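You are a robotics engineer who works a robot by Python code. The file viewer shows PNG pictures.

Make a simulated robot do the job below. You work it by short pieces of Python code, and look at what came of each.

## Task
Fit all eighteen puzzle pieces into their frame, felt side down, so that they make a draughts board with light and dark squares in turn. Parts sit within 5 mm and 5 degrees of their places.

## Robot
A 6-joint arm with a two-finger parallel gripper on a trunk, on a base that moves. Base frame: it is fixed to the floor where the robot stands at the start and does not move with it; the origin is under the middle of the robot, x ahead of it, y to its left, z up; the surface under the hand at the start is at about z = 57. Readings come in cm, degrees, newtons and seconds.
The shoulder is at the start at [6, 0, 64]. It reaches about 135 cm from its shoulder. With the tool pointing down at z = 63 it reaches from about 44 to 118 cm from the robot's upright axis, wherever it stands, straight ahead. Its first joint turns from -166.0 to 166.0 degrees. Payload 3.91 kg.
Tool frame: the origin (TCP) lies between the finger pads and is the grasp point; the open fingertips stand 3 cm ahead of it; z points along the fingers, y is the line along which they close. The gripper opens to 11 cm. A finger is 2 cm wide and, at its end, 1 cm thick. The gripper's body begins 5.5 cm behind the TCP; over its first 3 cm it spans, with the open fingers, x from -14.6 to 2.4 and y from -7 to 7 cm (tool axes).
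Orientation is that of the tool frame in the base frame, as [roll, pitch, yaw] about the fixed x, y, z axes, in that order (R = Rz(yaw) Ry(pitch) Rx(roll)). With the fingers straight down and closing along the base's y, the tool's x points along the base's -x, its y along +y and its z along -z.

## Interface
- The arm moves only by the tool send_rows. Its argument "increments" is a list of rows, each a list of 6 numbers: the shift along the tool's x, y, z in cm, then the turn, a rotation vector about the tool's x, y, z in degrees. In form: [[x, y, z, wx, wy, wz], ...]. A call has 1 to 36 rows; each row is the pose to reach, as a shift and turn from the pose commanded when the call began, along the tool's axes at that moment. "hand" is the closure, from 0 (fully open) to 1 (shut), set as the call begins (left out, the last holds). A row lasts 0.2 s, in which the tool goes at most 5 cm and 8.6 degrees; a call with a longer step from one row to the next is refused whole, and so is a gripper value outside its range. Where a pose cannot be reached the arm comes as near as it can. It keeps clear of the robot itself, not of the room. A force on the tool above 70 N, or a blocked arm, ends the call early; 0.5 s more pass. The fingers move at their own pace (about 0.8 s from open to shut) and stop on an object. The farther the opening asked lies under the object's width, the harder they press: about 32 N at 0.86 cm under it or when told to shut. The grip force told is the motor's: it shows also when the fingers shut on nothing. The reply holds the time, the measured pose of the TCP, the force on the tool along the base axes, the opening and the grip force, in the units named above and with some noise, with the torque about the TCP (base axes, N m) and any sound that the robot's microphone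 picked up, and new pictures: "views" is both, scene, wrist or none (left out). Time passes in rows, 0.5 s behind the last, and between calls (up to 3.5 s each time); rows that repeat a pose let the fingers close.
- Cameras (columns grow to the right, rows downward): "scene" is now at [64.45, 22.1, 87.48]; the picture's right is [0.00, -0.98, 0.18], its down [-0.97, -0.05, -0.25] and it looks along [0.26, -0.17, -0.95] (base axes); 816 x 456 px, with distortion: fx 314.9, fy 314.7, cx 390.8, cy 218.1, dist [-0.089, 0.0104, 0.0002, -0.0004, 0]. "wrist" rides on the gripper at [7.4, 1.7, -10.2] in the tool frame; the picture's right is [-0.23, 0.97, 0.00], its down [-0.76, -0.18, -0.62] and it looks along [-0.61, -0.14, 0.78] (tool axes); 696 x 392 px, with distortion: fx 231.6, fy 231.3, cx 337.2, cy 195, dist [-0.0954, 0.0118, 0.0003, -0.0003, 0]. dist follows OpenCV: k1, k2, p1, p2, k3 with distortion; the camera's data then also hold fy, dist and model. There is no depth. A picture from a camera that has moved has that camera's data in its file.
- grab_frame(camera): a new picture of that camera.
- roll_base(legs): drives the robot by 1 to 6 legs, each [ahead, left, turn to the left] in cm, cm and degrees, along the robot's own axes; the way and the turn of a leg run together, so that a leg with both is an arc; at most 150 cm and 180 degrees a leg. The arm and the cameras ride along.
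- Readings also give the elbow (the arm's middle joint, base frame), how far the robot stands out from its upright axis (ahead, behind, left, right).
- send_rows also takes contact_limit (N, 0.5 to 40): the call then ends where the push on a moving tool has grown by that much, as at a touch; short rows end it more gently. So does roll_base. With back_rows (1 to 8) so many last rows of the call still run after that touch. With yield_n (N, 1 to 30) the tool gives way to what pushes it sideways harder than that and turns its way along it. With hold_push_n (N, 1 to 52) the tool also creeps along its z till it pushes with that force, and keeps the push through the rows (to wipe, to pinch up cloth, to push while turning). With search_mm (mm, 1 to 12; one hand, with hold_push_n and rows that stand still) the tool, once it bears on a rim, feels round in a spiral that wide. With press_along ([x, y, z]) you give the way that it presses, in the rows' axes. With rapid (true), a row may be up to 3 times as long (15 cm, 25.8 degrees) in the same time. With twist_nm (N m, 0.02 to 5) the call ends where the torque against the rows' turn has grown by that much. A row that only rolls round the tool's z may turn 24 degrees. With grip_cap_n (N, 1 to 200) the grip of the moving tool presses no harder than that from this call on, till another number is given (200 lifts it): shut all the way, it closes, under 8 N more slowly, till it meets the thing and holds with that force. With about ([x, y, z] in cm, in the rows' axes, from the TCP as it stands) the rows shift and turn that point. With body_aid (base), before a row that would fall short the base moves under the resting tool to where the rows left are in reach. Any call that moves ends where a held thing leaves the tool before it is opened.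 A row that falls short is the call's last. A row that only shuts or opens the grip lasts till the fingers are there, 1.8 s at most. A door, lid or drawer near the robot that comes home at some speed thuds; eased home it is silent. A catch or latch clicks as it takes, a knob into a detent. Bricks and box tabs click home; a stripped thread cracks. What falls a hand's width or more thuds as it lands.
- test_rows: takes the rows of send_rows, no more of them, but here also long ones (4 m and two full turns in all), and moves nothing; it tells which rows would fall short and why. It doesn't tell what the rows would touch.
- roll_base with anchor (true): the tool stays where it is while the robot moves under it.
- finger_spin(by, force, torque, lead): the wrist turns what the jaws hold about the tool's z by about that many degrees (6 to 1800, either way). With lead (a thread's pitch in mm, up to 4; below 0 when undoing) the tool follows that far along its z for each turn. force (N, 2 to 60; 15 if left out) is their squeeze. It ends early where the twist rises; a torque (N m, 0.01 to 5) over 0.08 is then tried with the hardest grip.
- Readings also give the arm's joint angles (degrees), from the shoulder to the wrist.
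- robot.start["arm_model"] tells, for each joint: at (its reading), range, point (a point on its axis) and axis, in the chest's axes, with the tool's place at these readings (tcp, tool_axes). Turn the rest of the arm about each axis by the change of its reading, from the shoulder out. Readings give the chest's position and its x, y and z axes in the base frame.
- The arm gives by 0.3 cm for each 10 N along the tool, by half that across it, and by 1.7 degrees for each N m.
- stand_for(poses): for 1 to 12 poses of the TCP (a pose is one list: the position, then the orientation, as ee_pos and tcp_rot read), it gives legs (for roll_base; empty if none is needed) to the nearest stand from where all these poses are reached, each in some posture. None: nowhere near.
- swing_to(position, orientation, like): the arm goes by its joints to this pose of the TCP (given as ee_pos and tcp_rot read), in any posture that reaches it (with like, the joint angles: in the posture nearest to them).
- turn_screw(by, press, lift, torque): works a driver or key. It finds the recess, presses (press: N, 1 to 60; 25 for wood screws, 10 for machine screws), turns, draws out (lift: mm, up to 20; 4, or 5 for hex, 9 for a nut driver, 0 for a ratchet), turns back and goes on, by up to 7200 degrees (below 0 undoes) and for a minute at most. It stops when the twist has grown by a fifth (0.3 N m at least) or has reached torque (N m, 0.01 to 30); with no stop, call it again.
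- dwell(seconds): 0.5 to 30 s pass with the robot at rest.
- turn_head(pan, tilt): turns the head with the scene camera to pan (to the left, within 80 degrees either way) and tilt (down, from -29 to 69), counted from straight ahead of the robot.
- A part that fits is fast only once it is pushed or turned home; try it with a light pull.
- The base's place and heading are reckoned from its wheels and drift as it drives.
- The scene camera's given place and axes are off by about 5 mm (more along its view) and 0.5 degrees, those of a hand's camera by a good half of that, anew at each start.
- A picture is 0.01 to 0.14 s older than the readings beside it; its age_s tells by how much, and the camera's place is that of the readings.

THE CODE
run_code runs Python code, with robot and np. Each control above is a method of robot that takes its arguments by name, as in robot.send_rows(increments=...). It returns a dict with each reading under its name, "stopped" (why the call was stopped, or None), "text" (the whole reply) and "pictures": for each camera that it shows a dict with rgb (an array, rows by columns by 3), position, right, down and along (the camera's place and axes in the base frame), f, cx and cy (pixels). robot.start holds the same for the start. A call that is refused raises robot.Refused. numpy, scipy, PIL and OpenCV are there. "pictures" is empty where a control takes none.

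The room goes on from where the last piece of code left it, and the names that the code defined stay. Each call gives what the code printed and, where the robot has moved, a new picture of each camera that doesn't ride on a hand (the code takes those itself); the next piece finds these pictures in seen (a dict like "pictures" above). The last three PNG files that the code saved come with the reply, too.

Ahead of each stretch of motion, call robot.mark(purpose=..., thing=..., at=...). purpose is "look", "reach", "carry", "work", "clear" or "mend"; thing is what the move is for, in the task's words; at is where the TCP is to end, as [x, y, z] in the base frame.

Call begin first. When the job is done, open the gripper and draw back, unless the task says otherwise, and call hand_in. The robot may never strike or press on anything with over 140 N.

Request:
begin()

```text
The code runs in /workdir/runs/start0.
clock: 0.0
ee_pos: [51.23, 23.53, 82.8]
tcp_rot: [-179.9, 0.0, -180.0]
ft_force: [0.0, 1.0, 0.0]
ft_torque: [-0.01, 0.01, -0.04]
grip_width: 11.0
finger_force: 0.1
joint angles: [-27.6, -4.9, 0.0, 121.1, 0.0, 63.7, 27.6]
elbow: [5.45, -0.17, 123.46]
robot x, y, heading: [0.1, 0.22, 0.1]
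stands out: [65.9, 30.5, 30.6, 30.5]
chest position: [6.17, 0.01, 63.89]
chest axes: [[1.0, 0.0, -0.0023], [0.0, 1.0, -0.0007], [0.0023, 0.0007, 1.0]]
head pan, tilt: [-10.1, -15.0]
at 0 s; pictures: scene
```

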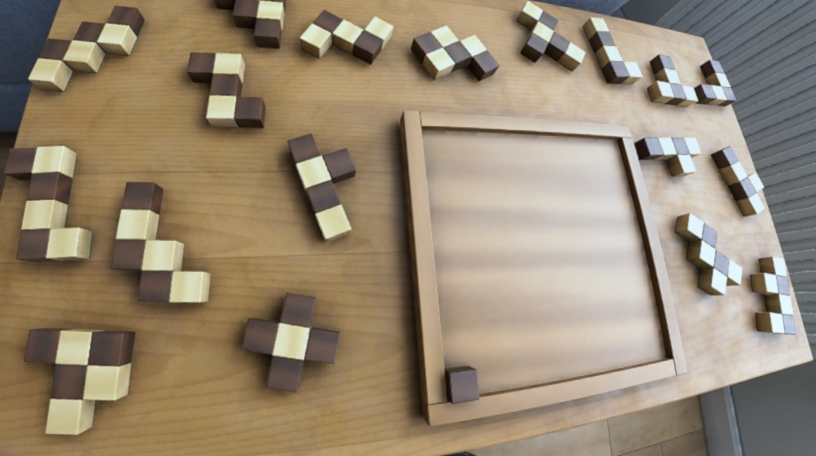

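```python
import cv2, json
from PIL import Image
s=robot.start
for k,v in s.items():
    if k!='pictures': print(k, v)
for k,p in s['pictures'].items():
    print(k,{a:(b if a!='rgb' else b.shape) for a,b in p.items()})
def save(img,name,scale=1):
    im=Image.fromarray(img)
    if scale!=1: im=im.resize((int(im.width*scale),int(im.height*scale)),Image.LANCZOS)
    im.save(name)
save(s['pictures']['scene']['rgb'],'s0.png',2)
w=robot.grab_frame(camera='wrist')
print(w.keys())
for k,p in w['pictures'].items():
    print(k,{a:(b if a!='rgb' else b.shape) for a,b in p.items()})
save(w['pictures']['wrist']['rgb'],'w0.png',2)
```

```text
stopped None
text clock: 0.0
ee_pos: [51.23, 23.53, 82.8]
tcp_rot: [-179.9, 0.0, -180.0]
ft_force: [0.0, 1.0, 0.0]
ft_torque: [-0.01, 0.01, -0.04]
grip_width: 11.0
finger_force: 0.1
joint angles: [-27.6, -4.9, 0.0, 121.1, 0.0, 63.7, 27.6]
elbow: [5.45, -0.17, 123.46]
robot x, y, heading: [0.1, 0.22, 0.1]
stands out: [65.9, 30.5, 30.6, 30.5]
chest position: [6.17, 0.01, 63.89]
chest axes: [[1.0, 0.0, -0.0023], [0.0, 1.0, -0.0007], [0.0023, 0.0007, 1.0]]
head pan, tilt: [-10.1, -15.0]
clock 0.0
ee_pos [51.23, 23.53, 82.8]
tcp_rot [-179.9, 0.0, -180.0]
ft_force [0.0, 1.0, 0.0]
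ft_torque [-0.01, 0.01, -0.04]
grip_width 11.0
finger_force 0.1
joint angles [-27.6, -4.9, 0.0, 121.1, 0.0, 63.7, 27.6]
elbow [5.45, -0.17, 123.46]
robot x, y, heading [0.1, 0.22, 0.1]
stands out [65.9, 30.5, 30.6, 30.5]
chest position [6.17, 0.01, 63.89]
chest axes [[1.0, 0.0, -0.0023], [0.0, 1.0, -0.0007], [0.0023, 0.0007, 1.0]]
head pan, tilt [-10.1, -15.0]
arm_model {'at': [-27.65, -4.92, 0.0, 121.14, -0.03, 63.68, 27.64], 'range': [[-164.0, 164.0], [-84.0, 118.0], [0.0, 0.0], [2.0, 147.0], [-164.0, 164.0], [-115.0, 115.0], [-172.0, 172.0]], 'point': [[-0.11, -0.04, -14.93], [-0.15, -0.05, 0.07], [-1.54, -0.77, 17.78], [-0.71, -0.31, 59.52], [15.02, 7.93, 55.98], [44.63, 23.43, 39.62], [44.66, 23.44, 32.62]], 'axis': [[0.0023, 0.0007, -1.0], [-0.464, 0.8858, -0.0004], [0.0, 0.0, 0.0], [-0.464, 0.8858, -0.0004], [0.7957, 0.4166, -0.4397], [-0.4642, 0.8857, -0.0009], [0.004, 0.0011, -1.0]], 'slides': [False, False, False, False, False, False, False], 'tcp': [44.71, 23.45, 19.12], 'tool_axes': [[-1.0, -0.0004, -0.004], [-0.0004, 1.0, 0.0011], [0.004, 0.0011, -1.0]]}
scene {'position': array([64.45, 22.1 , 87.48]), 'right': array([ 5.000e-04, -9.843e-01,  1.763e-01]), 'down': array([-0.9659, -0.0462, -0.2549]), 'along': array([ 0.2591, -0.1701, -0.9508]), 'f': 314.9, 'cx': 390.8, 'cy': 218.1, 'fy': 314.7, 'dist': array([-0.089 ,  0.0104,  0.0002, -0.0004,  0.    ]), 'model': 'radial', 'age_s': 0.119, 'rgb': (456, 816, 3)}
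wrist {'position': array([43.65, 25.34, 92.95]), 'right': array([ 2.264e-01,  9.740e-01, -3.000e-04]), 'down': array([ 0.7622, -0.1771,  0.6227]), 'along': array([ 0.6064, -0.1412, -0.7825]), 'f': 231.6, 'cx': 337.2, 'cy': 195.0, 'fy': 231.3, 'dist': array([-0.0954,  0.0118,  0.0003, -0.0003,  0.    ]), 'model': 'radial', 'age_s': 0.127, 'rgb': (392, 696, 3)}
dict_keys(['stopped', 'text', 'taken', 'pictures'])
wrist {'position': array([43.65, 25.34, 92.95]), 'right': array([ 2.264e-01,  9.740e-01, -3.000e-04]), 'down': array([ 0.7622, -0.1771,  0.6227]), 'along': array([ 0.6064, -0.1412, -0.7825]), 'f': 231.6, 'cx': 337.2, 'cy': 195.0, 'fy': 231.3, 'dist': array([-0.0954,  0.0118,  0.0003, -0.0003,  0.    ]), 'model': 'radial', 'age_s': 0.127, 'rgb': (392, 696, 3)}
at 0 s; pictures: s0.png, w0.png
```

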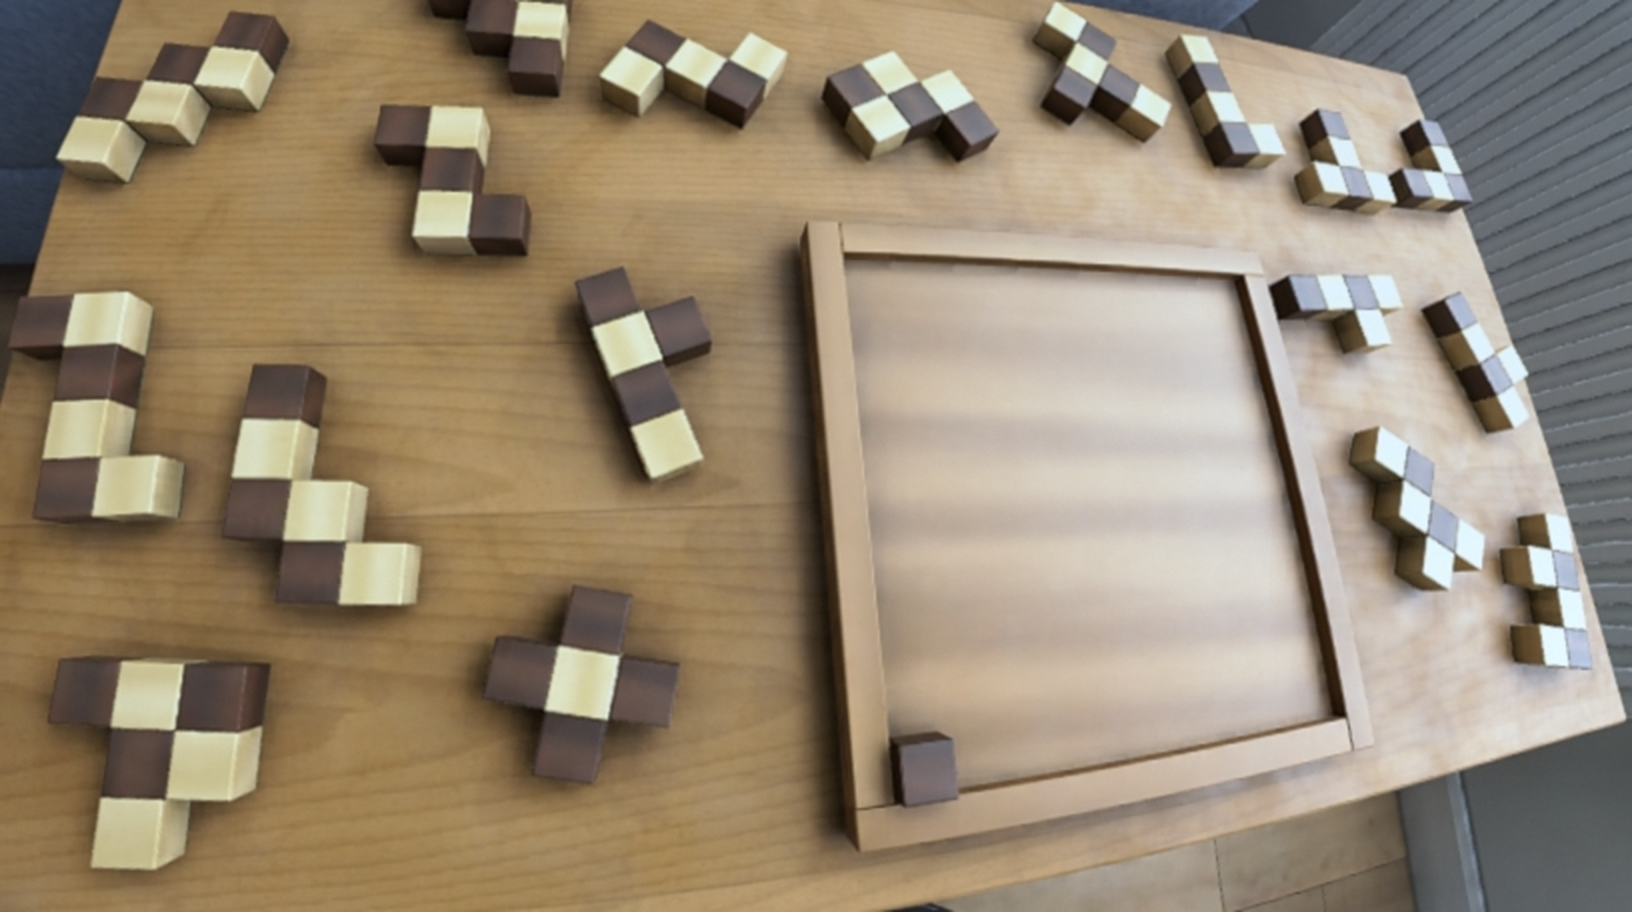

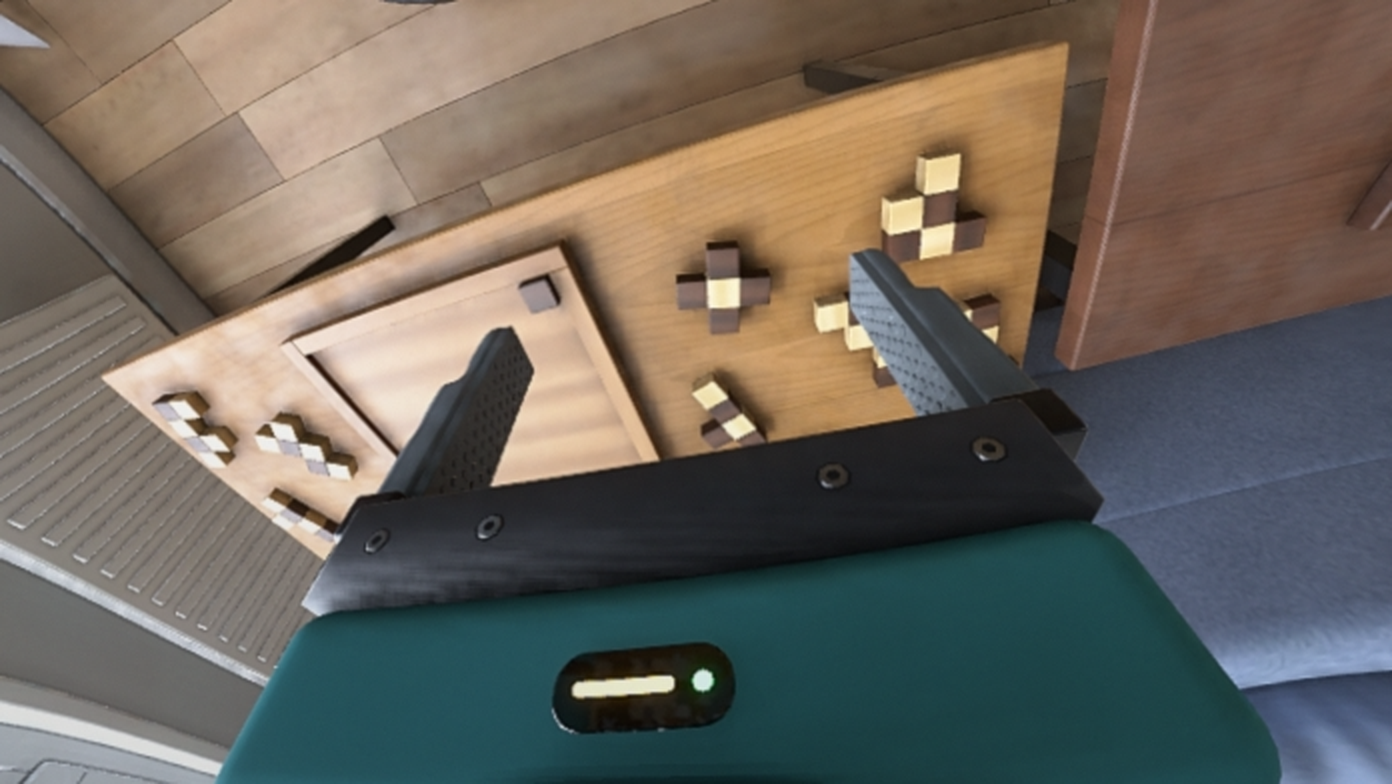

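```python
import time, os
print(os.getcwd(), os.cpu_count())
from scipy.spatial.transform import Rotation as Rot
def camRT(p):
    R=np.array([p['right'],p['down'],p['along']],float)
    u,_,vt=np.linalg.svd(R); R=u@vt
    return R,np.array(p['position'],float)
def proj(p,P):
    R,t=(p['R'],p['t']) if 'R' in p else camRT(p)
    P=np.asarray(P,float); c=(P-t)@R.T
    x=c[...,0]/c[...,2]; y=c[...,1]/c[...,2]
    k1,k2,p1,p2,k3=p['dist']; r2=x*x+y*y
    d=1+k1*r2+k2*r2*r2+k3*r2**3
    xd=x*d+2*p1*x*y+p2*(r2+2*x*x); yd=y*d+p1*(r2+2*y*y)+2*p2*x*y
    return np.stack([p['f']*xd+p['cx'],p['fy']*yd+p['cy']],-1)
def rays(p,uv):
    R,t=(p['R'],p['t']) if 'R' in p else camRT(p)
    uv=np.asarray(uv,float).reshape(-1,2)
    K=np.array([[p['f'],0,p['cx']],[0,p['fy'],p['cy']],[0,0,1]])
    n=cv2.undistortPointsIter(uv.reshape(-1,1,2),K,np.array(p['dist'],float),None,None,(cv2.TERM_CRITERIA_COUNT|cv2.TERM_CRITERIA_EPS,100,1e-9)).reshape(-1,2)
    d=np.c_[n,np.ones(len(n))]@R
    return t,d
def back(p,uv,z):
    t,d=rays(p,uv)
    return t+d*((z-t[2])/d[:,2])[:,None]
def rect(p,z,xr,yr,res=20,img=None):
    xs=xr[1]-(np.arange(int((xr[1]-xr[0])*res))+.5)/res
    ys=yr[1]-(np.arange(int((yr[1]-yr[0])*res))+.5)/res
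    X,Y=np.meshgrid(xs,ys,indexing='ij')
    uv=proj(p,np.stack([X,Y,np.full_like(X,z)],-1)).astype(np.float32)
    return cv2.remap(p['rgb'] if img is None else img,uv[...,0],uv[...,1],cv2.INTER_CUBIC)
S0=s['pictures']['scene']; W0=w['pictures']['wrist']
fr=[robot.grab_frame(camera='scene')['pictures']['scene'] for i in range(12)]
print([f['position'] for f in fr[:3]],[f['along'] for f in fr[:3]])
S0a=dict(fr[0]); S0a['rgb']=np.mean([f['rgb'].astype(float) for f in fr],0).round().astype(np.uint8)
print(np.std([f['rgb'].astype(float) for f in fr],0).mean())
save(rect(S0a,59.5,(45,110),(-45,60),15),'r0.png')
save(S0a['rgb'][0:228,400:816],'a.png',4)
save(S0a['rgb'][200:456,400:816],'b.png',4)
```

```text
/workdir/runs/start0 2
[array([64.45, 22.1 , 87.48]), array([64.45, 22.1 , 87.48]), array([64.45, 22.1 , 87.48])] [array([ 0.2591, -0.1701, -0.9508]), array([ 0.2591, -0.1701, -0.9508]), array([ 0.2591, -0.1701, -0.9508])]
0.7160302335664185
at 0 s; pictures: r0.png, a.png, b.png
```

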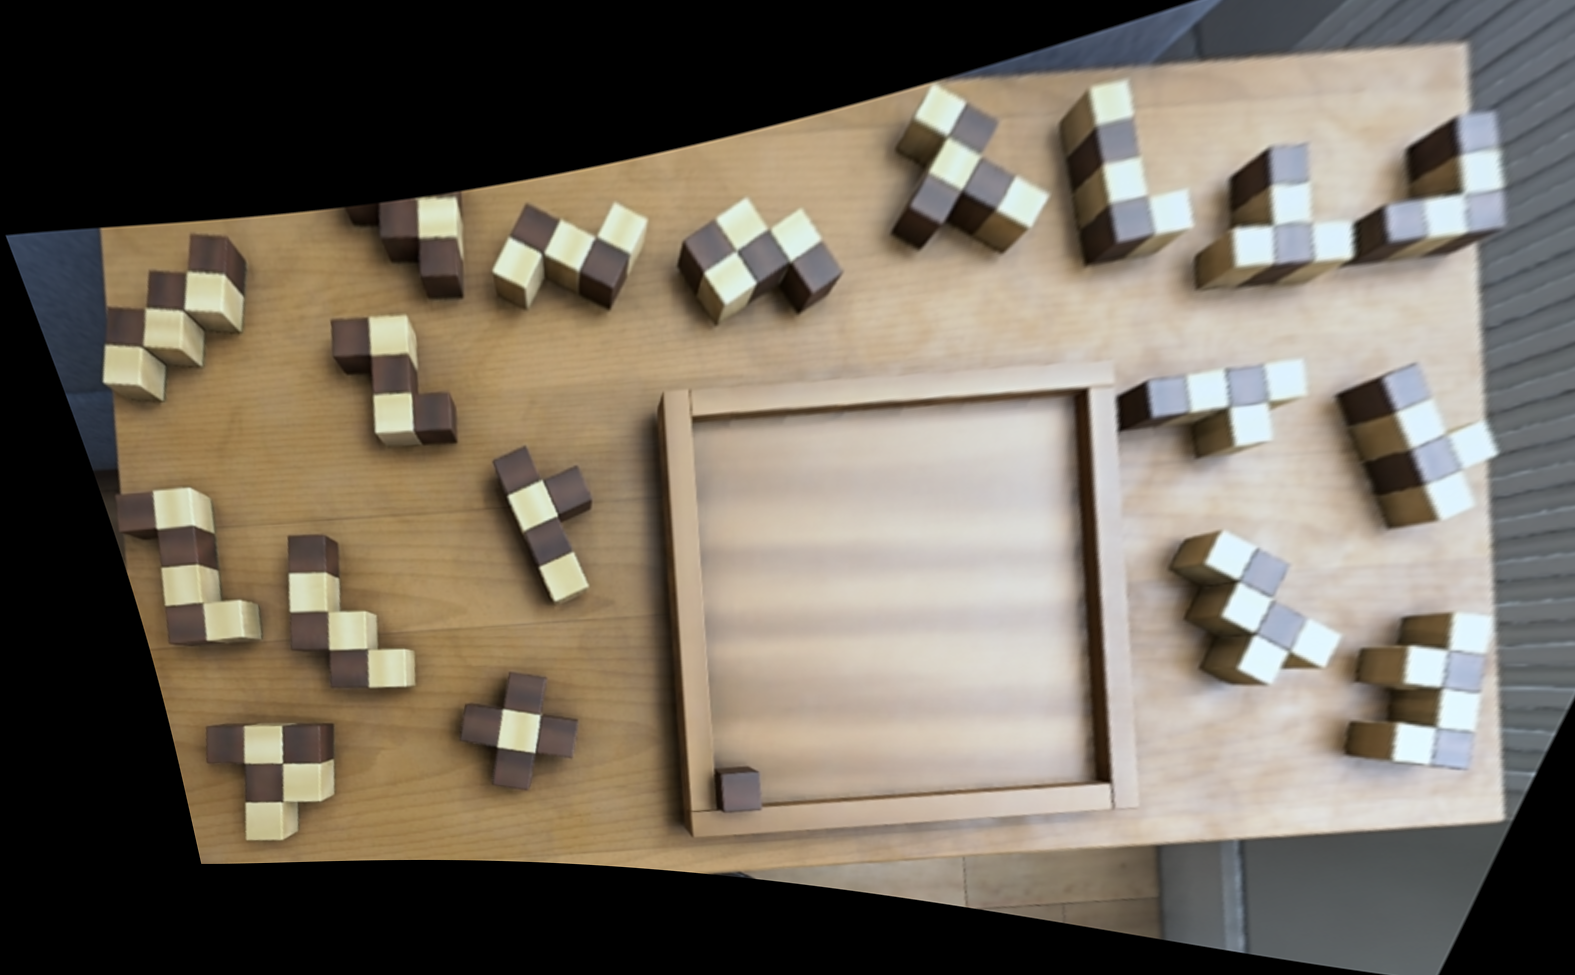

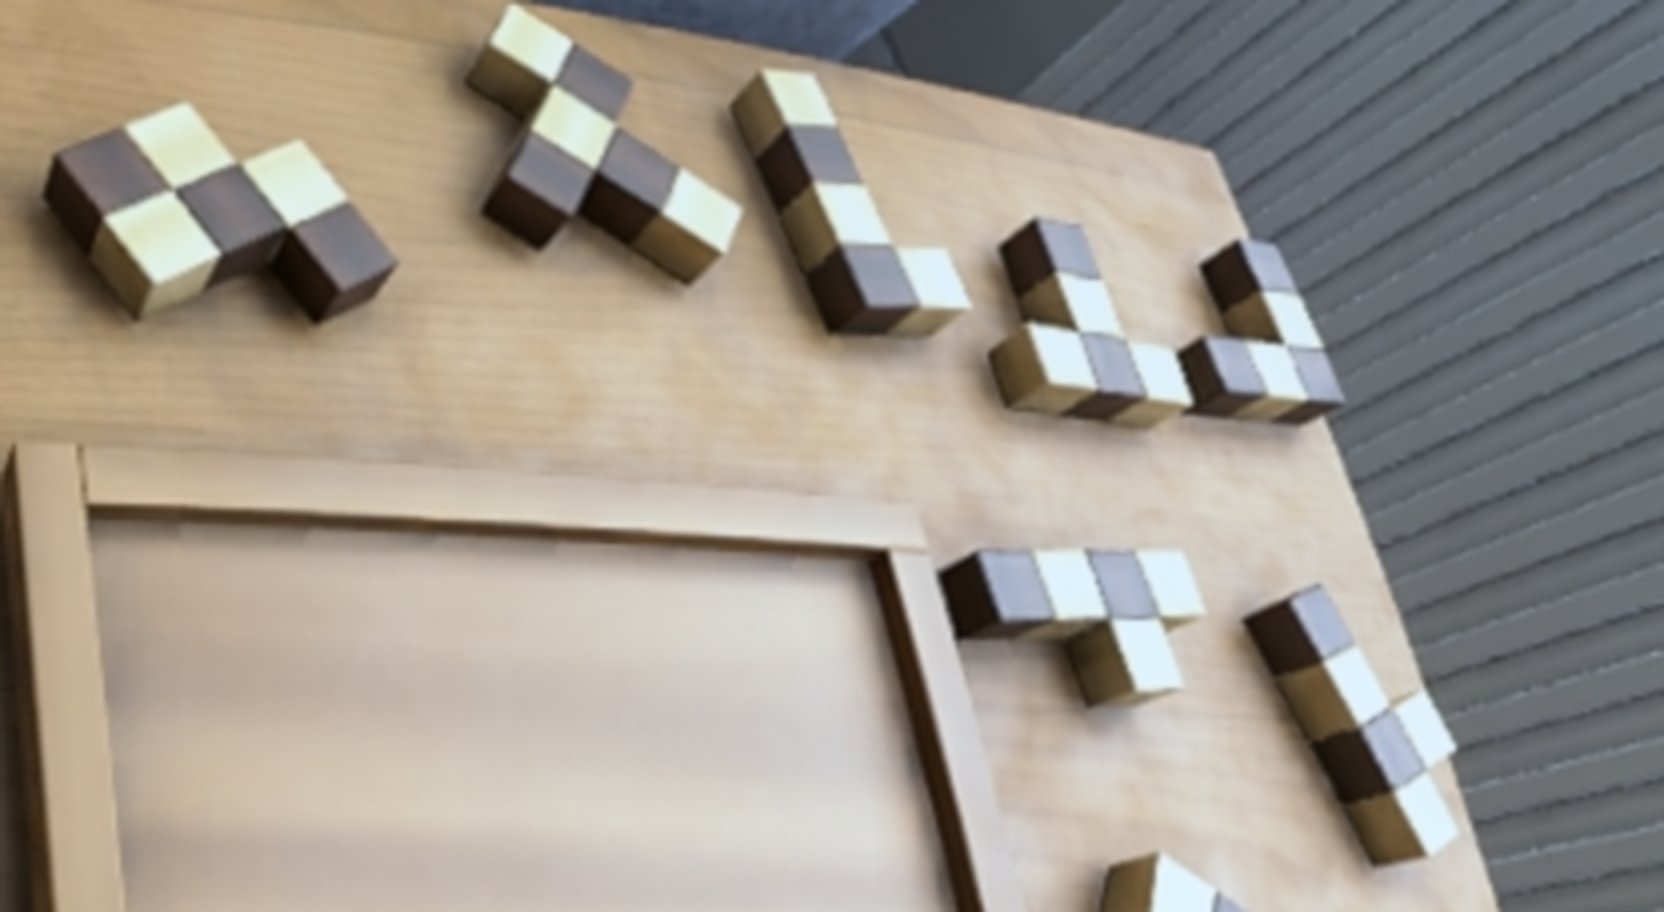

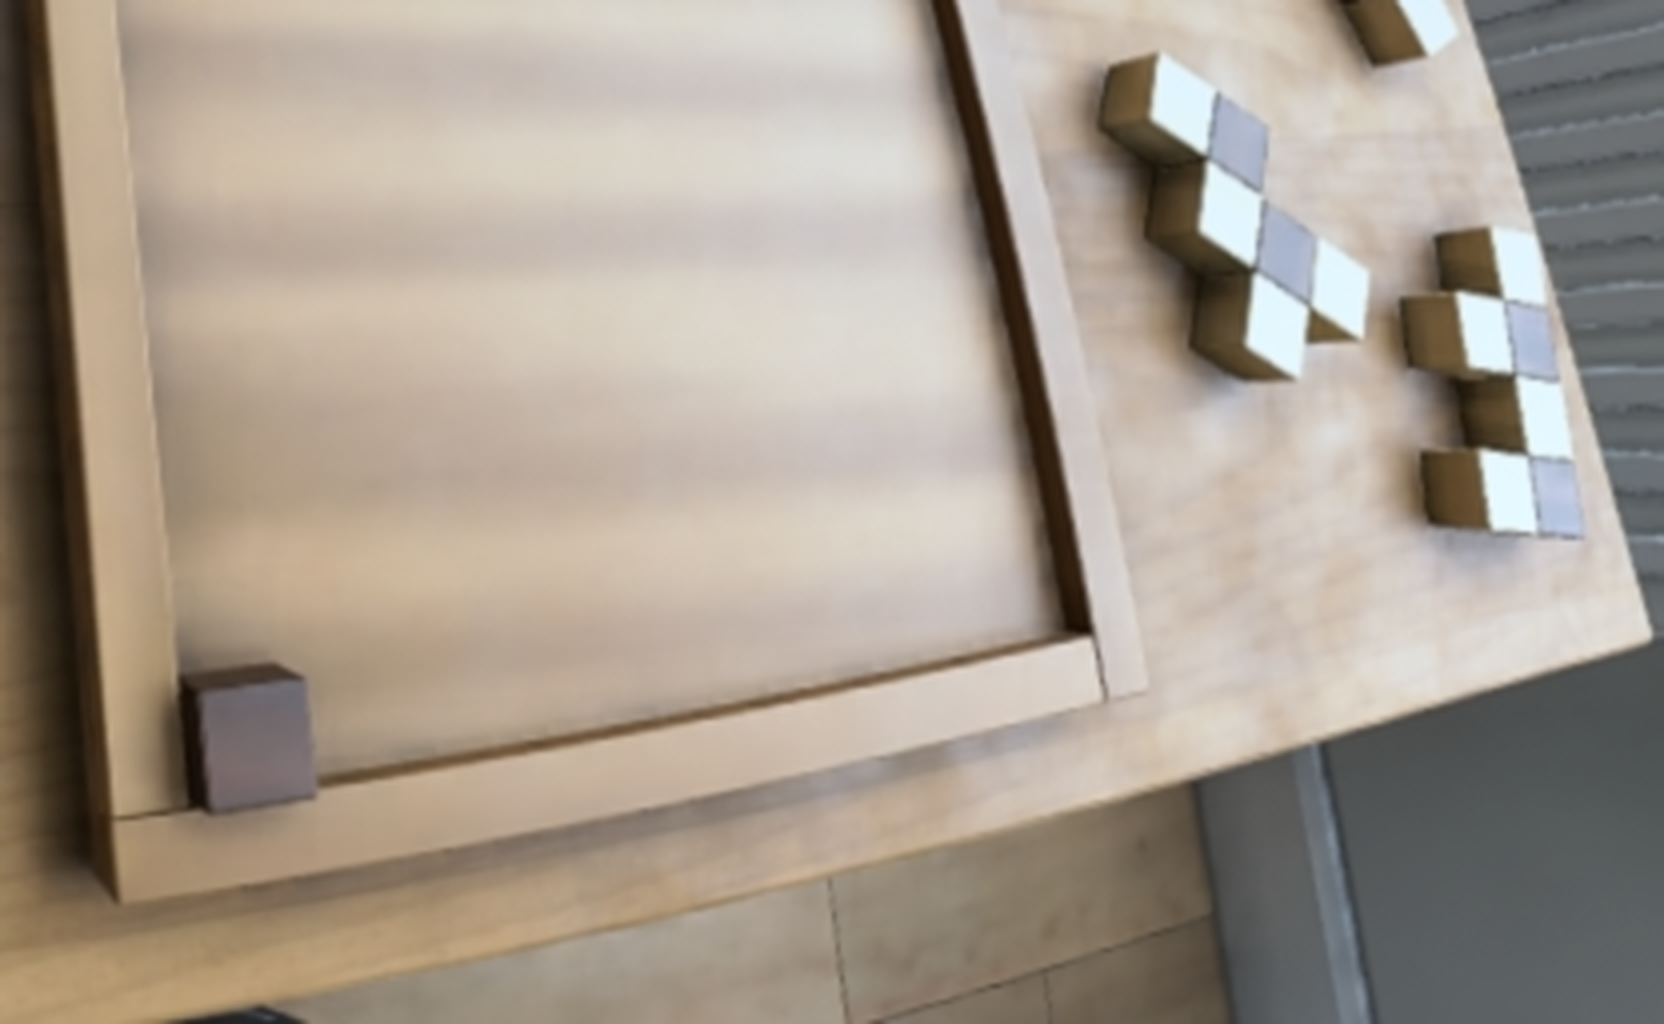

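```python
def grab(cam,n=8):
    fr=[robot.grab_frame(camera=cam)['pictures'][cam] for i in range(n)]
    p=dict(fr[0]); p['img']=np.mean([f['rgb'].astype(np.float32) for f in fr],0)
    p['rgb']=p['img'].round().astype(np.uint8); p['cam']=cam
    return p
S0a=grab('scene',12); W0a=grab('wrist',12)
print(robot.grab_frame(camera='scene')['text'])
robot.mark(purpose='look',thing='puzzle pieces at the far side of the table',at=[51.23,23.53,82.8])
r=robot.turn_head(pan=5,tilt=-25)
print(r['text'])
S1a=grab('scene',12)
print({a:b for a,b in S1a.items() if a not in('rgb','img')})
save(rect(S1a,59.5,(45,110),(-45,60),15),'r1.png')
```

```text
taken
clock: 1.2
ee_pos: [51.21, 23.49, 82.78]
tcp_rot: [-179.8, -0.1, -180.0]
ft_force: [-0.9, 0.2, 0.4]
ft_torque: [0.0, -0.02, -0.01]
grip_width: 11.0
finger_force: 0.1
joint angles: [-27.6, -4.9, 0.0, 121.2, 0.0, 63.7, 27.6]
elbow: [5.45, -0.17, 123.46]
robot x, y, heading: [0.1, 0.22, 0.1]
stands out: [67.0, 30.5, 30.5, 30.5]
chest position: [6.17, 0.01, 63.89]
chest axes: [[1.0, 0.0, -0.0023], [0.0, 1.0, -0.0007], [0.0023, 0.0007, 1.0]]
head pan, tilt: [5.0, -24.9]
{'position': array([65.81, 24.19, 88.3 ]), 'right': array([ 3.000e-04, -9.962e-01, -8.660e-02]), 'down': array([-0.9074,  0.0361, -0.4187]), 'along': array([ 0.4203,  0.0787, -0.904 ]), 'f': 314.9, 'cx': 390.8, 'cy': 218.1, 'fy': 314.7, 'dist': array([-0.089 ,  0.0104,  0.0002, -0.0004,  0.    ]), 'model': 'radial', 'age_s': 0.133, 'cam': 'scene'}
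at 1 s; pictures: scene, r1.png
```

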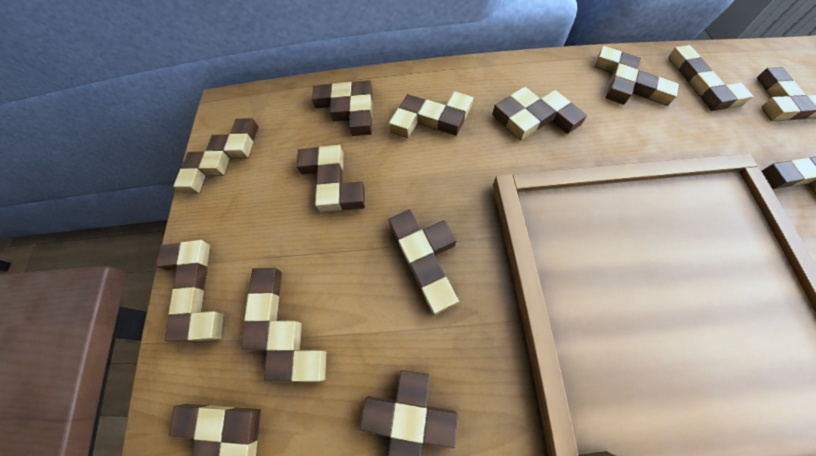

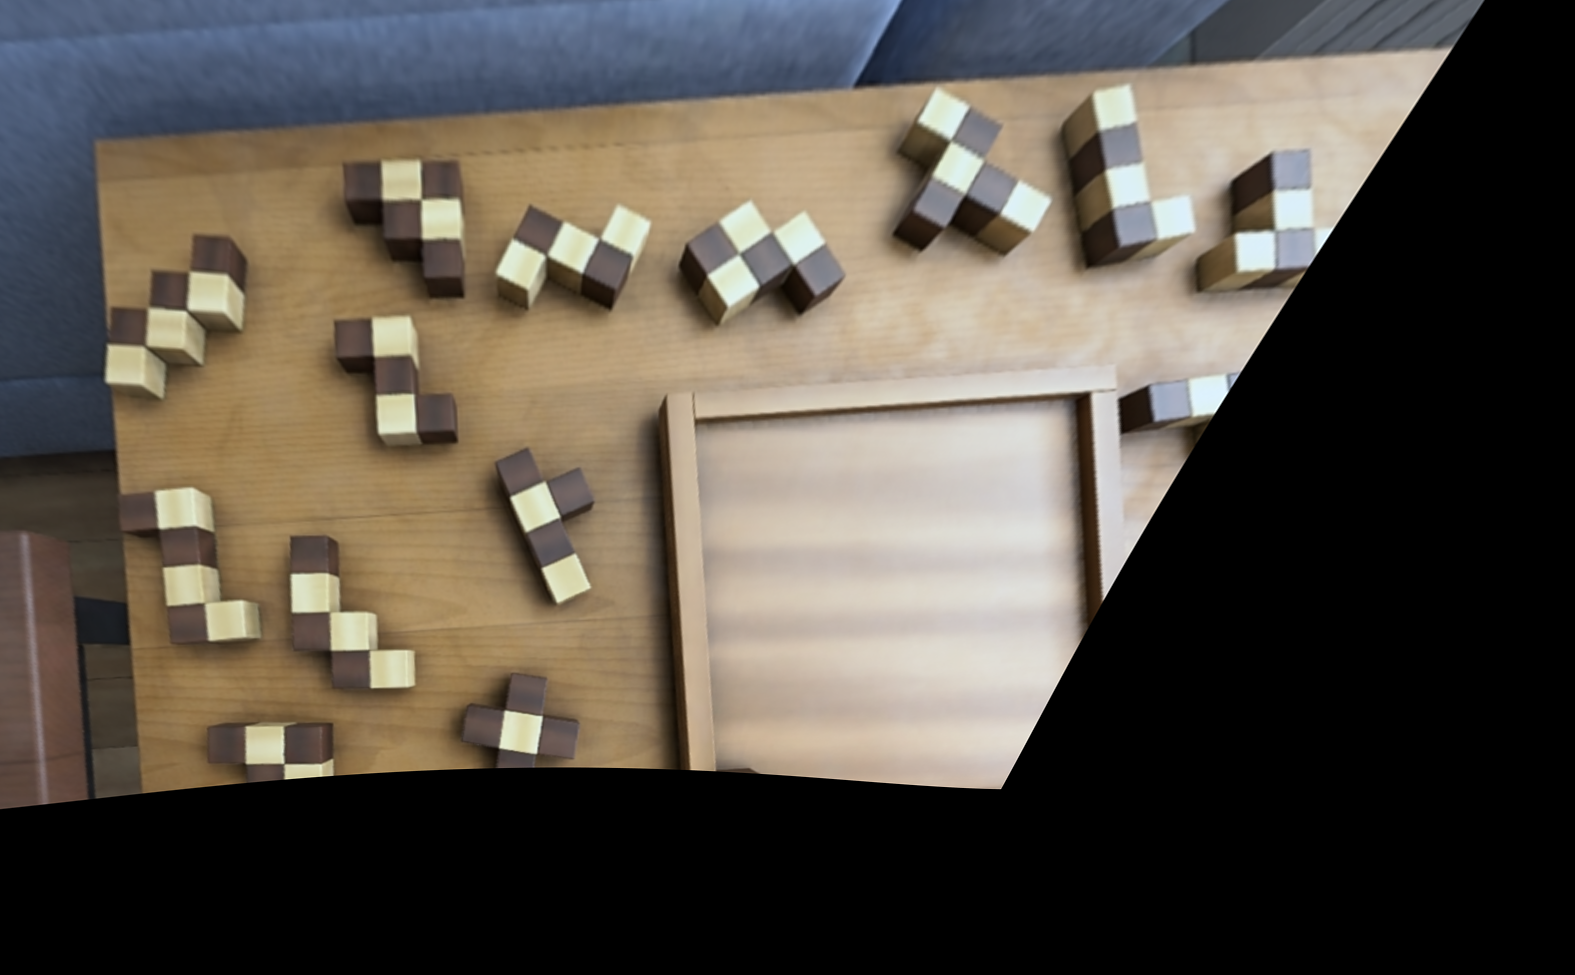

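```python
raw=dict(
A='D209,254 L206,292 D168,290 L165,328 D126,327 L123,365',
B='D362,178 L400,179 D439,180 D401,217 L440,218 D440,257',
C='D351,337 L389,335 D391,373 L392,412 D432,411',
D='L517,259 D535,225 L568,243 D603,260 L621,225',
E='D705,247 L738,223 L727,278 D760,255 L792,232 D814,264',
F='L938,110 D971,127 L954,163 D937,197 D988,181 L1022,199',
G='L1110,101 D1115,140 L1122,178 D1128,218 L1168,211',
H='D1289,163 L1291,203 D1293,243 L1253,244 L1333,241',
I='D1478,132 L1481,172 D1484,212 L1444,215 D1404,218',
J='D1167,394 L1207,389 D1247,385 L1286,380 L1250,424',
K='D1404,388 L1419,424 D1435,460 L1451,497 L1472,445',
L='L1230,555 D1265,572 L1246,607 D1280,626 L1315,643 L1262,660',
M='L1468,632 D1463,671 L1458,709 D1453,748 L1424,666 L1414,743',
N='D516,468 L531,504 D547,541 L562,578 D568,489',
O='D137,511 L175,508 D179,546 L182,584 D186,622 L225,620',
P='D308,554 L309,592 D310,631 L348,630 D349,668 L388,668',
Q='D226,743 L264,744 D303,744 D264,782 L303,782 L265,820',
X='L518,730 D526,692 D510,769 D481,724 D557,737')
def R2(t): return np.array([[np.cos(t),-np.sin(t)],[np.sin(t),np.cos(t)]])
PC={}
for k,v in raw.items():
    it=v.split(); dark=np.array([i[0]=='D' for i in it]); px=np.array([[float(a) for a in i[1:].split(',')] for i in it])
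    xy=np.c_[110-px[:,1]/15,60-px[:,0]/15]
    ds=[xy[j]-xy[i] for i in range(len(xy)) for j in range(i) if np.linalg.norm(xy[j]-xy[i])<3.0]
    th=np.angle(np.mean([np.exp(4j*np.arctan2(d[1],d[0])) for d in ds]))/4
    a=np.mean([np.linalg.norm(d) for d in ds])
    loc=(xy-xy[0])@R2(th)/a; cells=np.round(loc).astype(int)
    assert np.abs(loc-cells).max()<.2,k
    assert len(set((cells.sum(1)+dark)%2))==1,k
    PC[k]=dict(cells=cells,dark=dark,pose=np.r_[xy.mean(0),th],cen=cells.mean(0))
    print(k,np.round(xy.mean(0),1),round(np.degrees(th),1),round(a,3),cells.tolist(),dark.astype(int))
import shutil; print(shutil.which('gcc'),shutil.which('g++'),shutil.which('cc'))
try:
    import numba; print('numba')
except Exception as e: print(e)
```

```text
A [89.4 48.9] -3.6 2.552 [[0, 0], [-1, 0], [-1, 1], [-2, 1], [-2, 2], [-3, 2]] [1 0 1 0 1 0]
B [96.3 32.4] -0.2 2.567 [[0, 0], [0, -1], [0, -2], [-1, -1], [-1, -2], [-2, -2]] [1 0 1 1 0 1]
C [85.1 33.9] 2.2 2.586 [[0, 0], [0, -1], [-1, -1], [-2, -1], [-2, -2]] [1 0 1 0 1]
D [93.8 22.1] -27.4 2.572 [[0, 0], [1, 0], [1, -1], [1, -2], [2, -2]] [0 1 0 1 0]
E [93.3  9.6] 35.2 2.624 [[0, 0], [0, -1], [-1, 0], [-1, -1], [-1, -2], [-2, -2]] [1 0 0 1 0 1]
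F [99.1 -4.6] -27.0 2.559 [[0, 0], [0, -1], [-1, -1], [-2, -1], [-1, -2], [-1, -3]] [0 1 0 1 1 0]
G [ 98.7 -15.2] 9.1 2.65 [[0, 0], [-1, 0], [-2, 0], [-3, 0], [-3, -1]] [0 1 0 1 0]
H [ 95.4 -26.1] 2.5 2.669 [[0, 0], [-1, 0], [-2, 0], [-2, 1], [-2, -1]] [1 0 1 0 0]
I [ 97.3 -37.2] 4.3 2.674 [[0, 0], [-1, 0], [-2, 0], [-2, 1], [-2, 2]] [1 0 1 0 1]
J [ 83.7 -22.1] 6.1 2.649 [[0, 0], [0, -1], [0, -2], [0, -3], [-1, -2]] [1 0 1 0 0]
K [ 80.5 -35.7] 23.0 2.644 [[0, 0], [-1, 0], [-2, 0], [-3, 0], [-2, -1]] [1 0 1 0 0]
L [ 69.3 -24.4] -27.5 2.601 [[0, 0], [0, -1], [-1, -1], [-1, -2], [-1, -3], [-2, -2]] [0 1 0 1 0 0]
M [ 63.7 -36.4] -7.3 2.608 [[0, 0], [-1, 0], [-2, 0], [-3, 0], [-1, 1], [-3, 1]] [0 1 0 1 0 0]
N [75.6 23.7] 22.5 2.653 [[0, 0], [-1, 0], [-2, 0], [-3, 0], [-1, -1]] [1 0 1 0 1]
O [72.3 48. ] 4.8 2.556 [[0, 0], [0, -1], [-1, -1], [-2, -1], [-3, -1], [-3, -2]] [1 0 1 0 1 0]
P [68.4 37.6] 1.2 2.561 [[0, 0], [-1, 0], [-2, 0], [-2, -1], [-3, -1], [-3, -2]] [1 0 1 0 1 0]
Q [58.7 41.9] -0.0 2.556 [[0, 0], [0, -1], [0, -2], [-1, -1], [-1, -2], [-2, -1]] [1 0 1 1 0 0]
X [61.3 25.4] -10.7 2.596 [[0, 0], [1, 0], [-1, 0], [0, 1], [0, -1]] [0 1 1 1 1]
None None None
No module named 'numba'
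at 1 s; pictures: none, as the robot has not moved
```

```python
import random
names=list(PC)
def rotc(c,k):
    c=np.array(c)
    for _ in range(k%4): c=np.c_[-c[:,1],c[:,0]]
    return c
PL=[]  # (piece idx, k, offset, cells)
for n,k in enumerate(names):
    seenm=set()
    for q in range(4):
        c=rotc(PC[k]['cells'],q)
        for i in range(-5,15):
            for j in range(-5,15):
                d=c+[i,j]
                if d.min()<0 or d.max()>9: continue
                if not np.all((d.sum(1)%2==1)==PC[k]['dark']): continue
                if any((a==0 and b==9) for a,b in d): continue
                m=sum(1<<int(a*10+b) for a,b in d)|(1<<(100+n))
                if m in seenm: continue
                seenm.add(m); PL.append(dict(n=n,name=k,q=q,off=(i,j),cells=d,mask=m))
print(len(PL))
# bitset DLX
NP=len(PL)
col=[0]*118
for t,p in enumerate(PL):
    for b in range(118):
        if p['mask']>>b&1: col[b]|=1<<t
ALL=(1<<NP)-1
pbits=[[b for b in range(118) if p['mask']>>b&1] for p in PL]
comp=[]
for t in range(NP):
    m=0
    for b in pbits[t]: m|=col[b]
    comp.append(ALL&~m)
cols0=[b for b in range(118) if b!=9]
def knuth():
    av=ALL; cs=cols0; wgt=1; nodes=0
    while cs:
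        best=None;bc=10**9
        for b in cs:
            c=(col[b]&av).bit_count()
            if c<bc:
                bc=c;best=b
                if c==0: return nodes,0
        m=col[best]&av; opts=[]
        while m:
            l=m&-m; opts.append(l.bit_length()-1); m^=l
        t=random.choice(opts); wgt*=bc; nodes+=wgt
        av&=comp[t]; pb=pbits[t]; cs=[b for b in cs if b not in pb]
    return nodes,wgt
t0=time.time(); res=[]
while time.time()-t0<20: res.append(knuth())
res=np.array(res,float); print(len(res),res.mean(0))
```

```text
1971
77932 [318746.16704306      0.        ]
at 1 s; pictures: none, as the robot has not moved
```

```python
SOL=[]; cnt=0
def solve(av,cs,cur):
    global cnt
    cnt+=1
    if not cs: SOL.append(list(cur)); return
    best=None;bc=10**9
    for b in cs:
        c=(col[b]&av).bit_count()
        if c<bc:
            bc=c;best=b
            if c==0: return
    m=col[best]&av
    while m:
        l=m&-m; t=l.bit_length()-1; m^=l
        pb=pbits[t]; cur.append(t)
        solve(av&comp[t],[b for b in cs if b not in pb],cur); cur.pop()
t0=time.time(); solve(ALL,cols0,[]); print(cnt,len(SOL),time.time()-t0)
def grid(sol):
    g=np.full((10,10),'#')
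    for t in sol:
        for a,b in PL[t]['cells']: g[a,b]=PL[t]['name']
    return g
for so in SOL[:12]:
    g=grid(so); print('\n'.join(' '.join(g[i,::-1]) for i in range(9,-1,-1))); print()
```

```text
260466 1 8.831258058547974
G I I I D B B B L J
G I D D D B B L L J
G I D M M B L L J J
G G C M O O P L X J
C C C M M O P X X X
C E E M F O P P X N
E E F F F O O P P N
E E Q H F F A A N N
Q Q Q H H H K A A N
# Q Q H K K K K A A
at 1 s; pictures: none, as the robot has not moved
```

```python
def crop(p,x0,y0,x1,y1,name,sc=8):
    im=cv2.resize(p['rgb'][y0:y1,x0:x1],None,fx=sc,fy=sc,interpolation=cv2.INTER_CUBIC); save(im,name)
crop(S0a,230,280,500,440,'a.png',6)
crop(S0a,0,135,230,320,'b.png',6)
crop(W0a,200,90,420,240,'c.png',6)
```

```text
at 1 s; pictures: a.png, b.png, c.png
```

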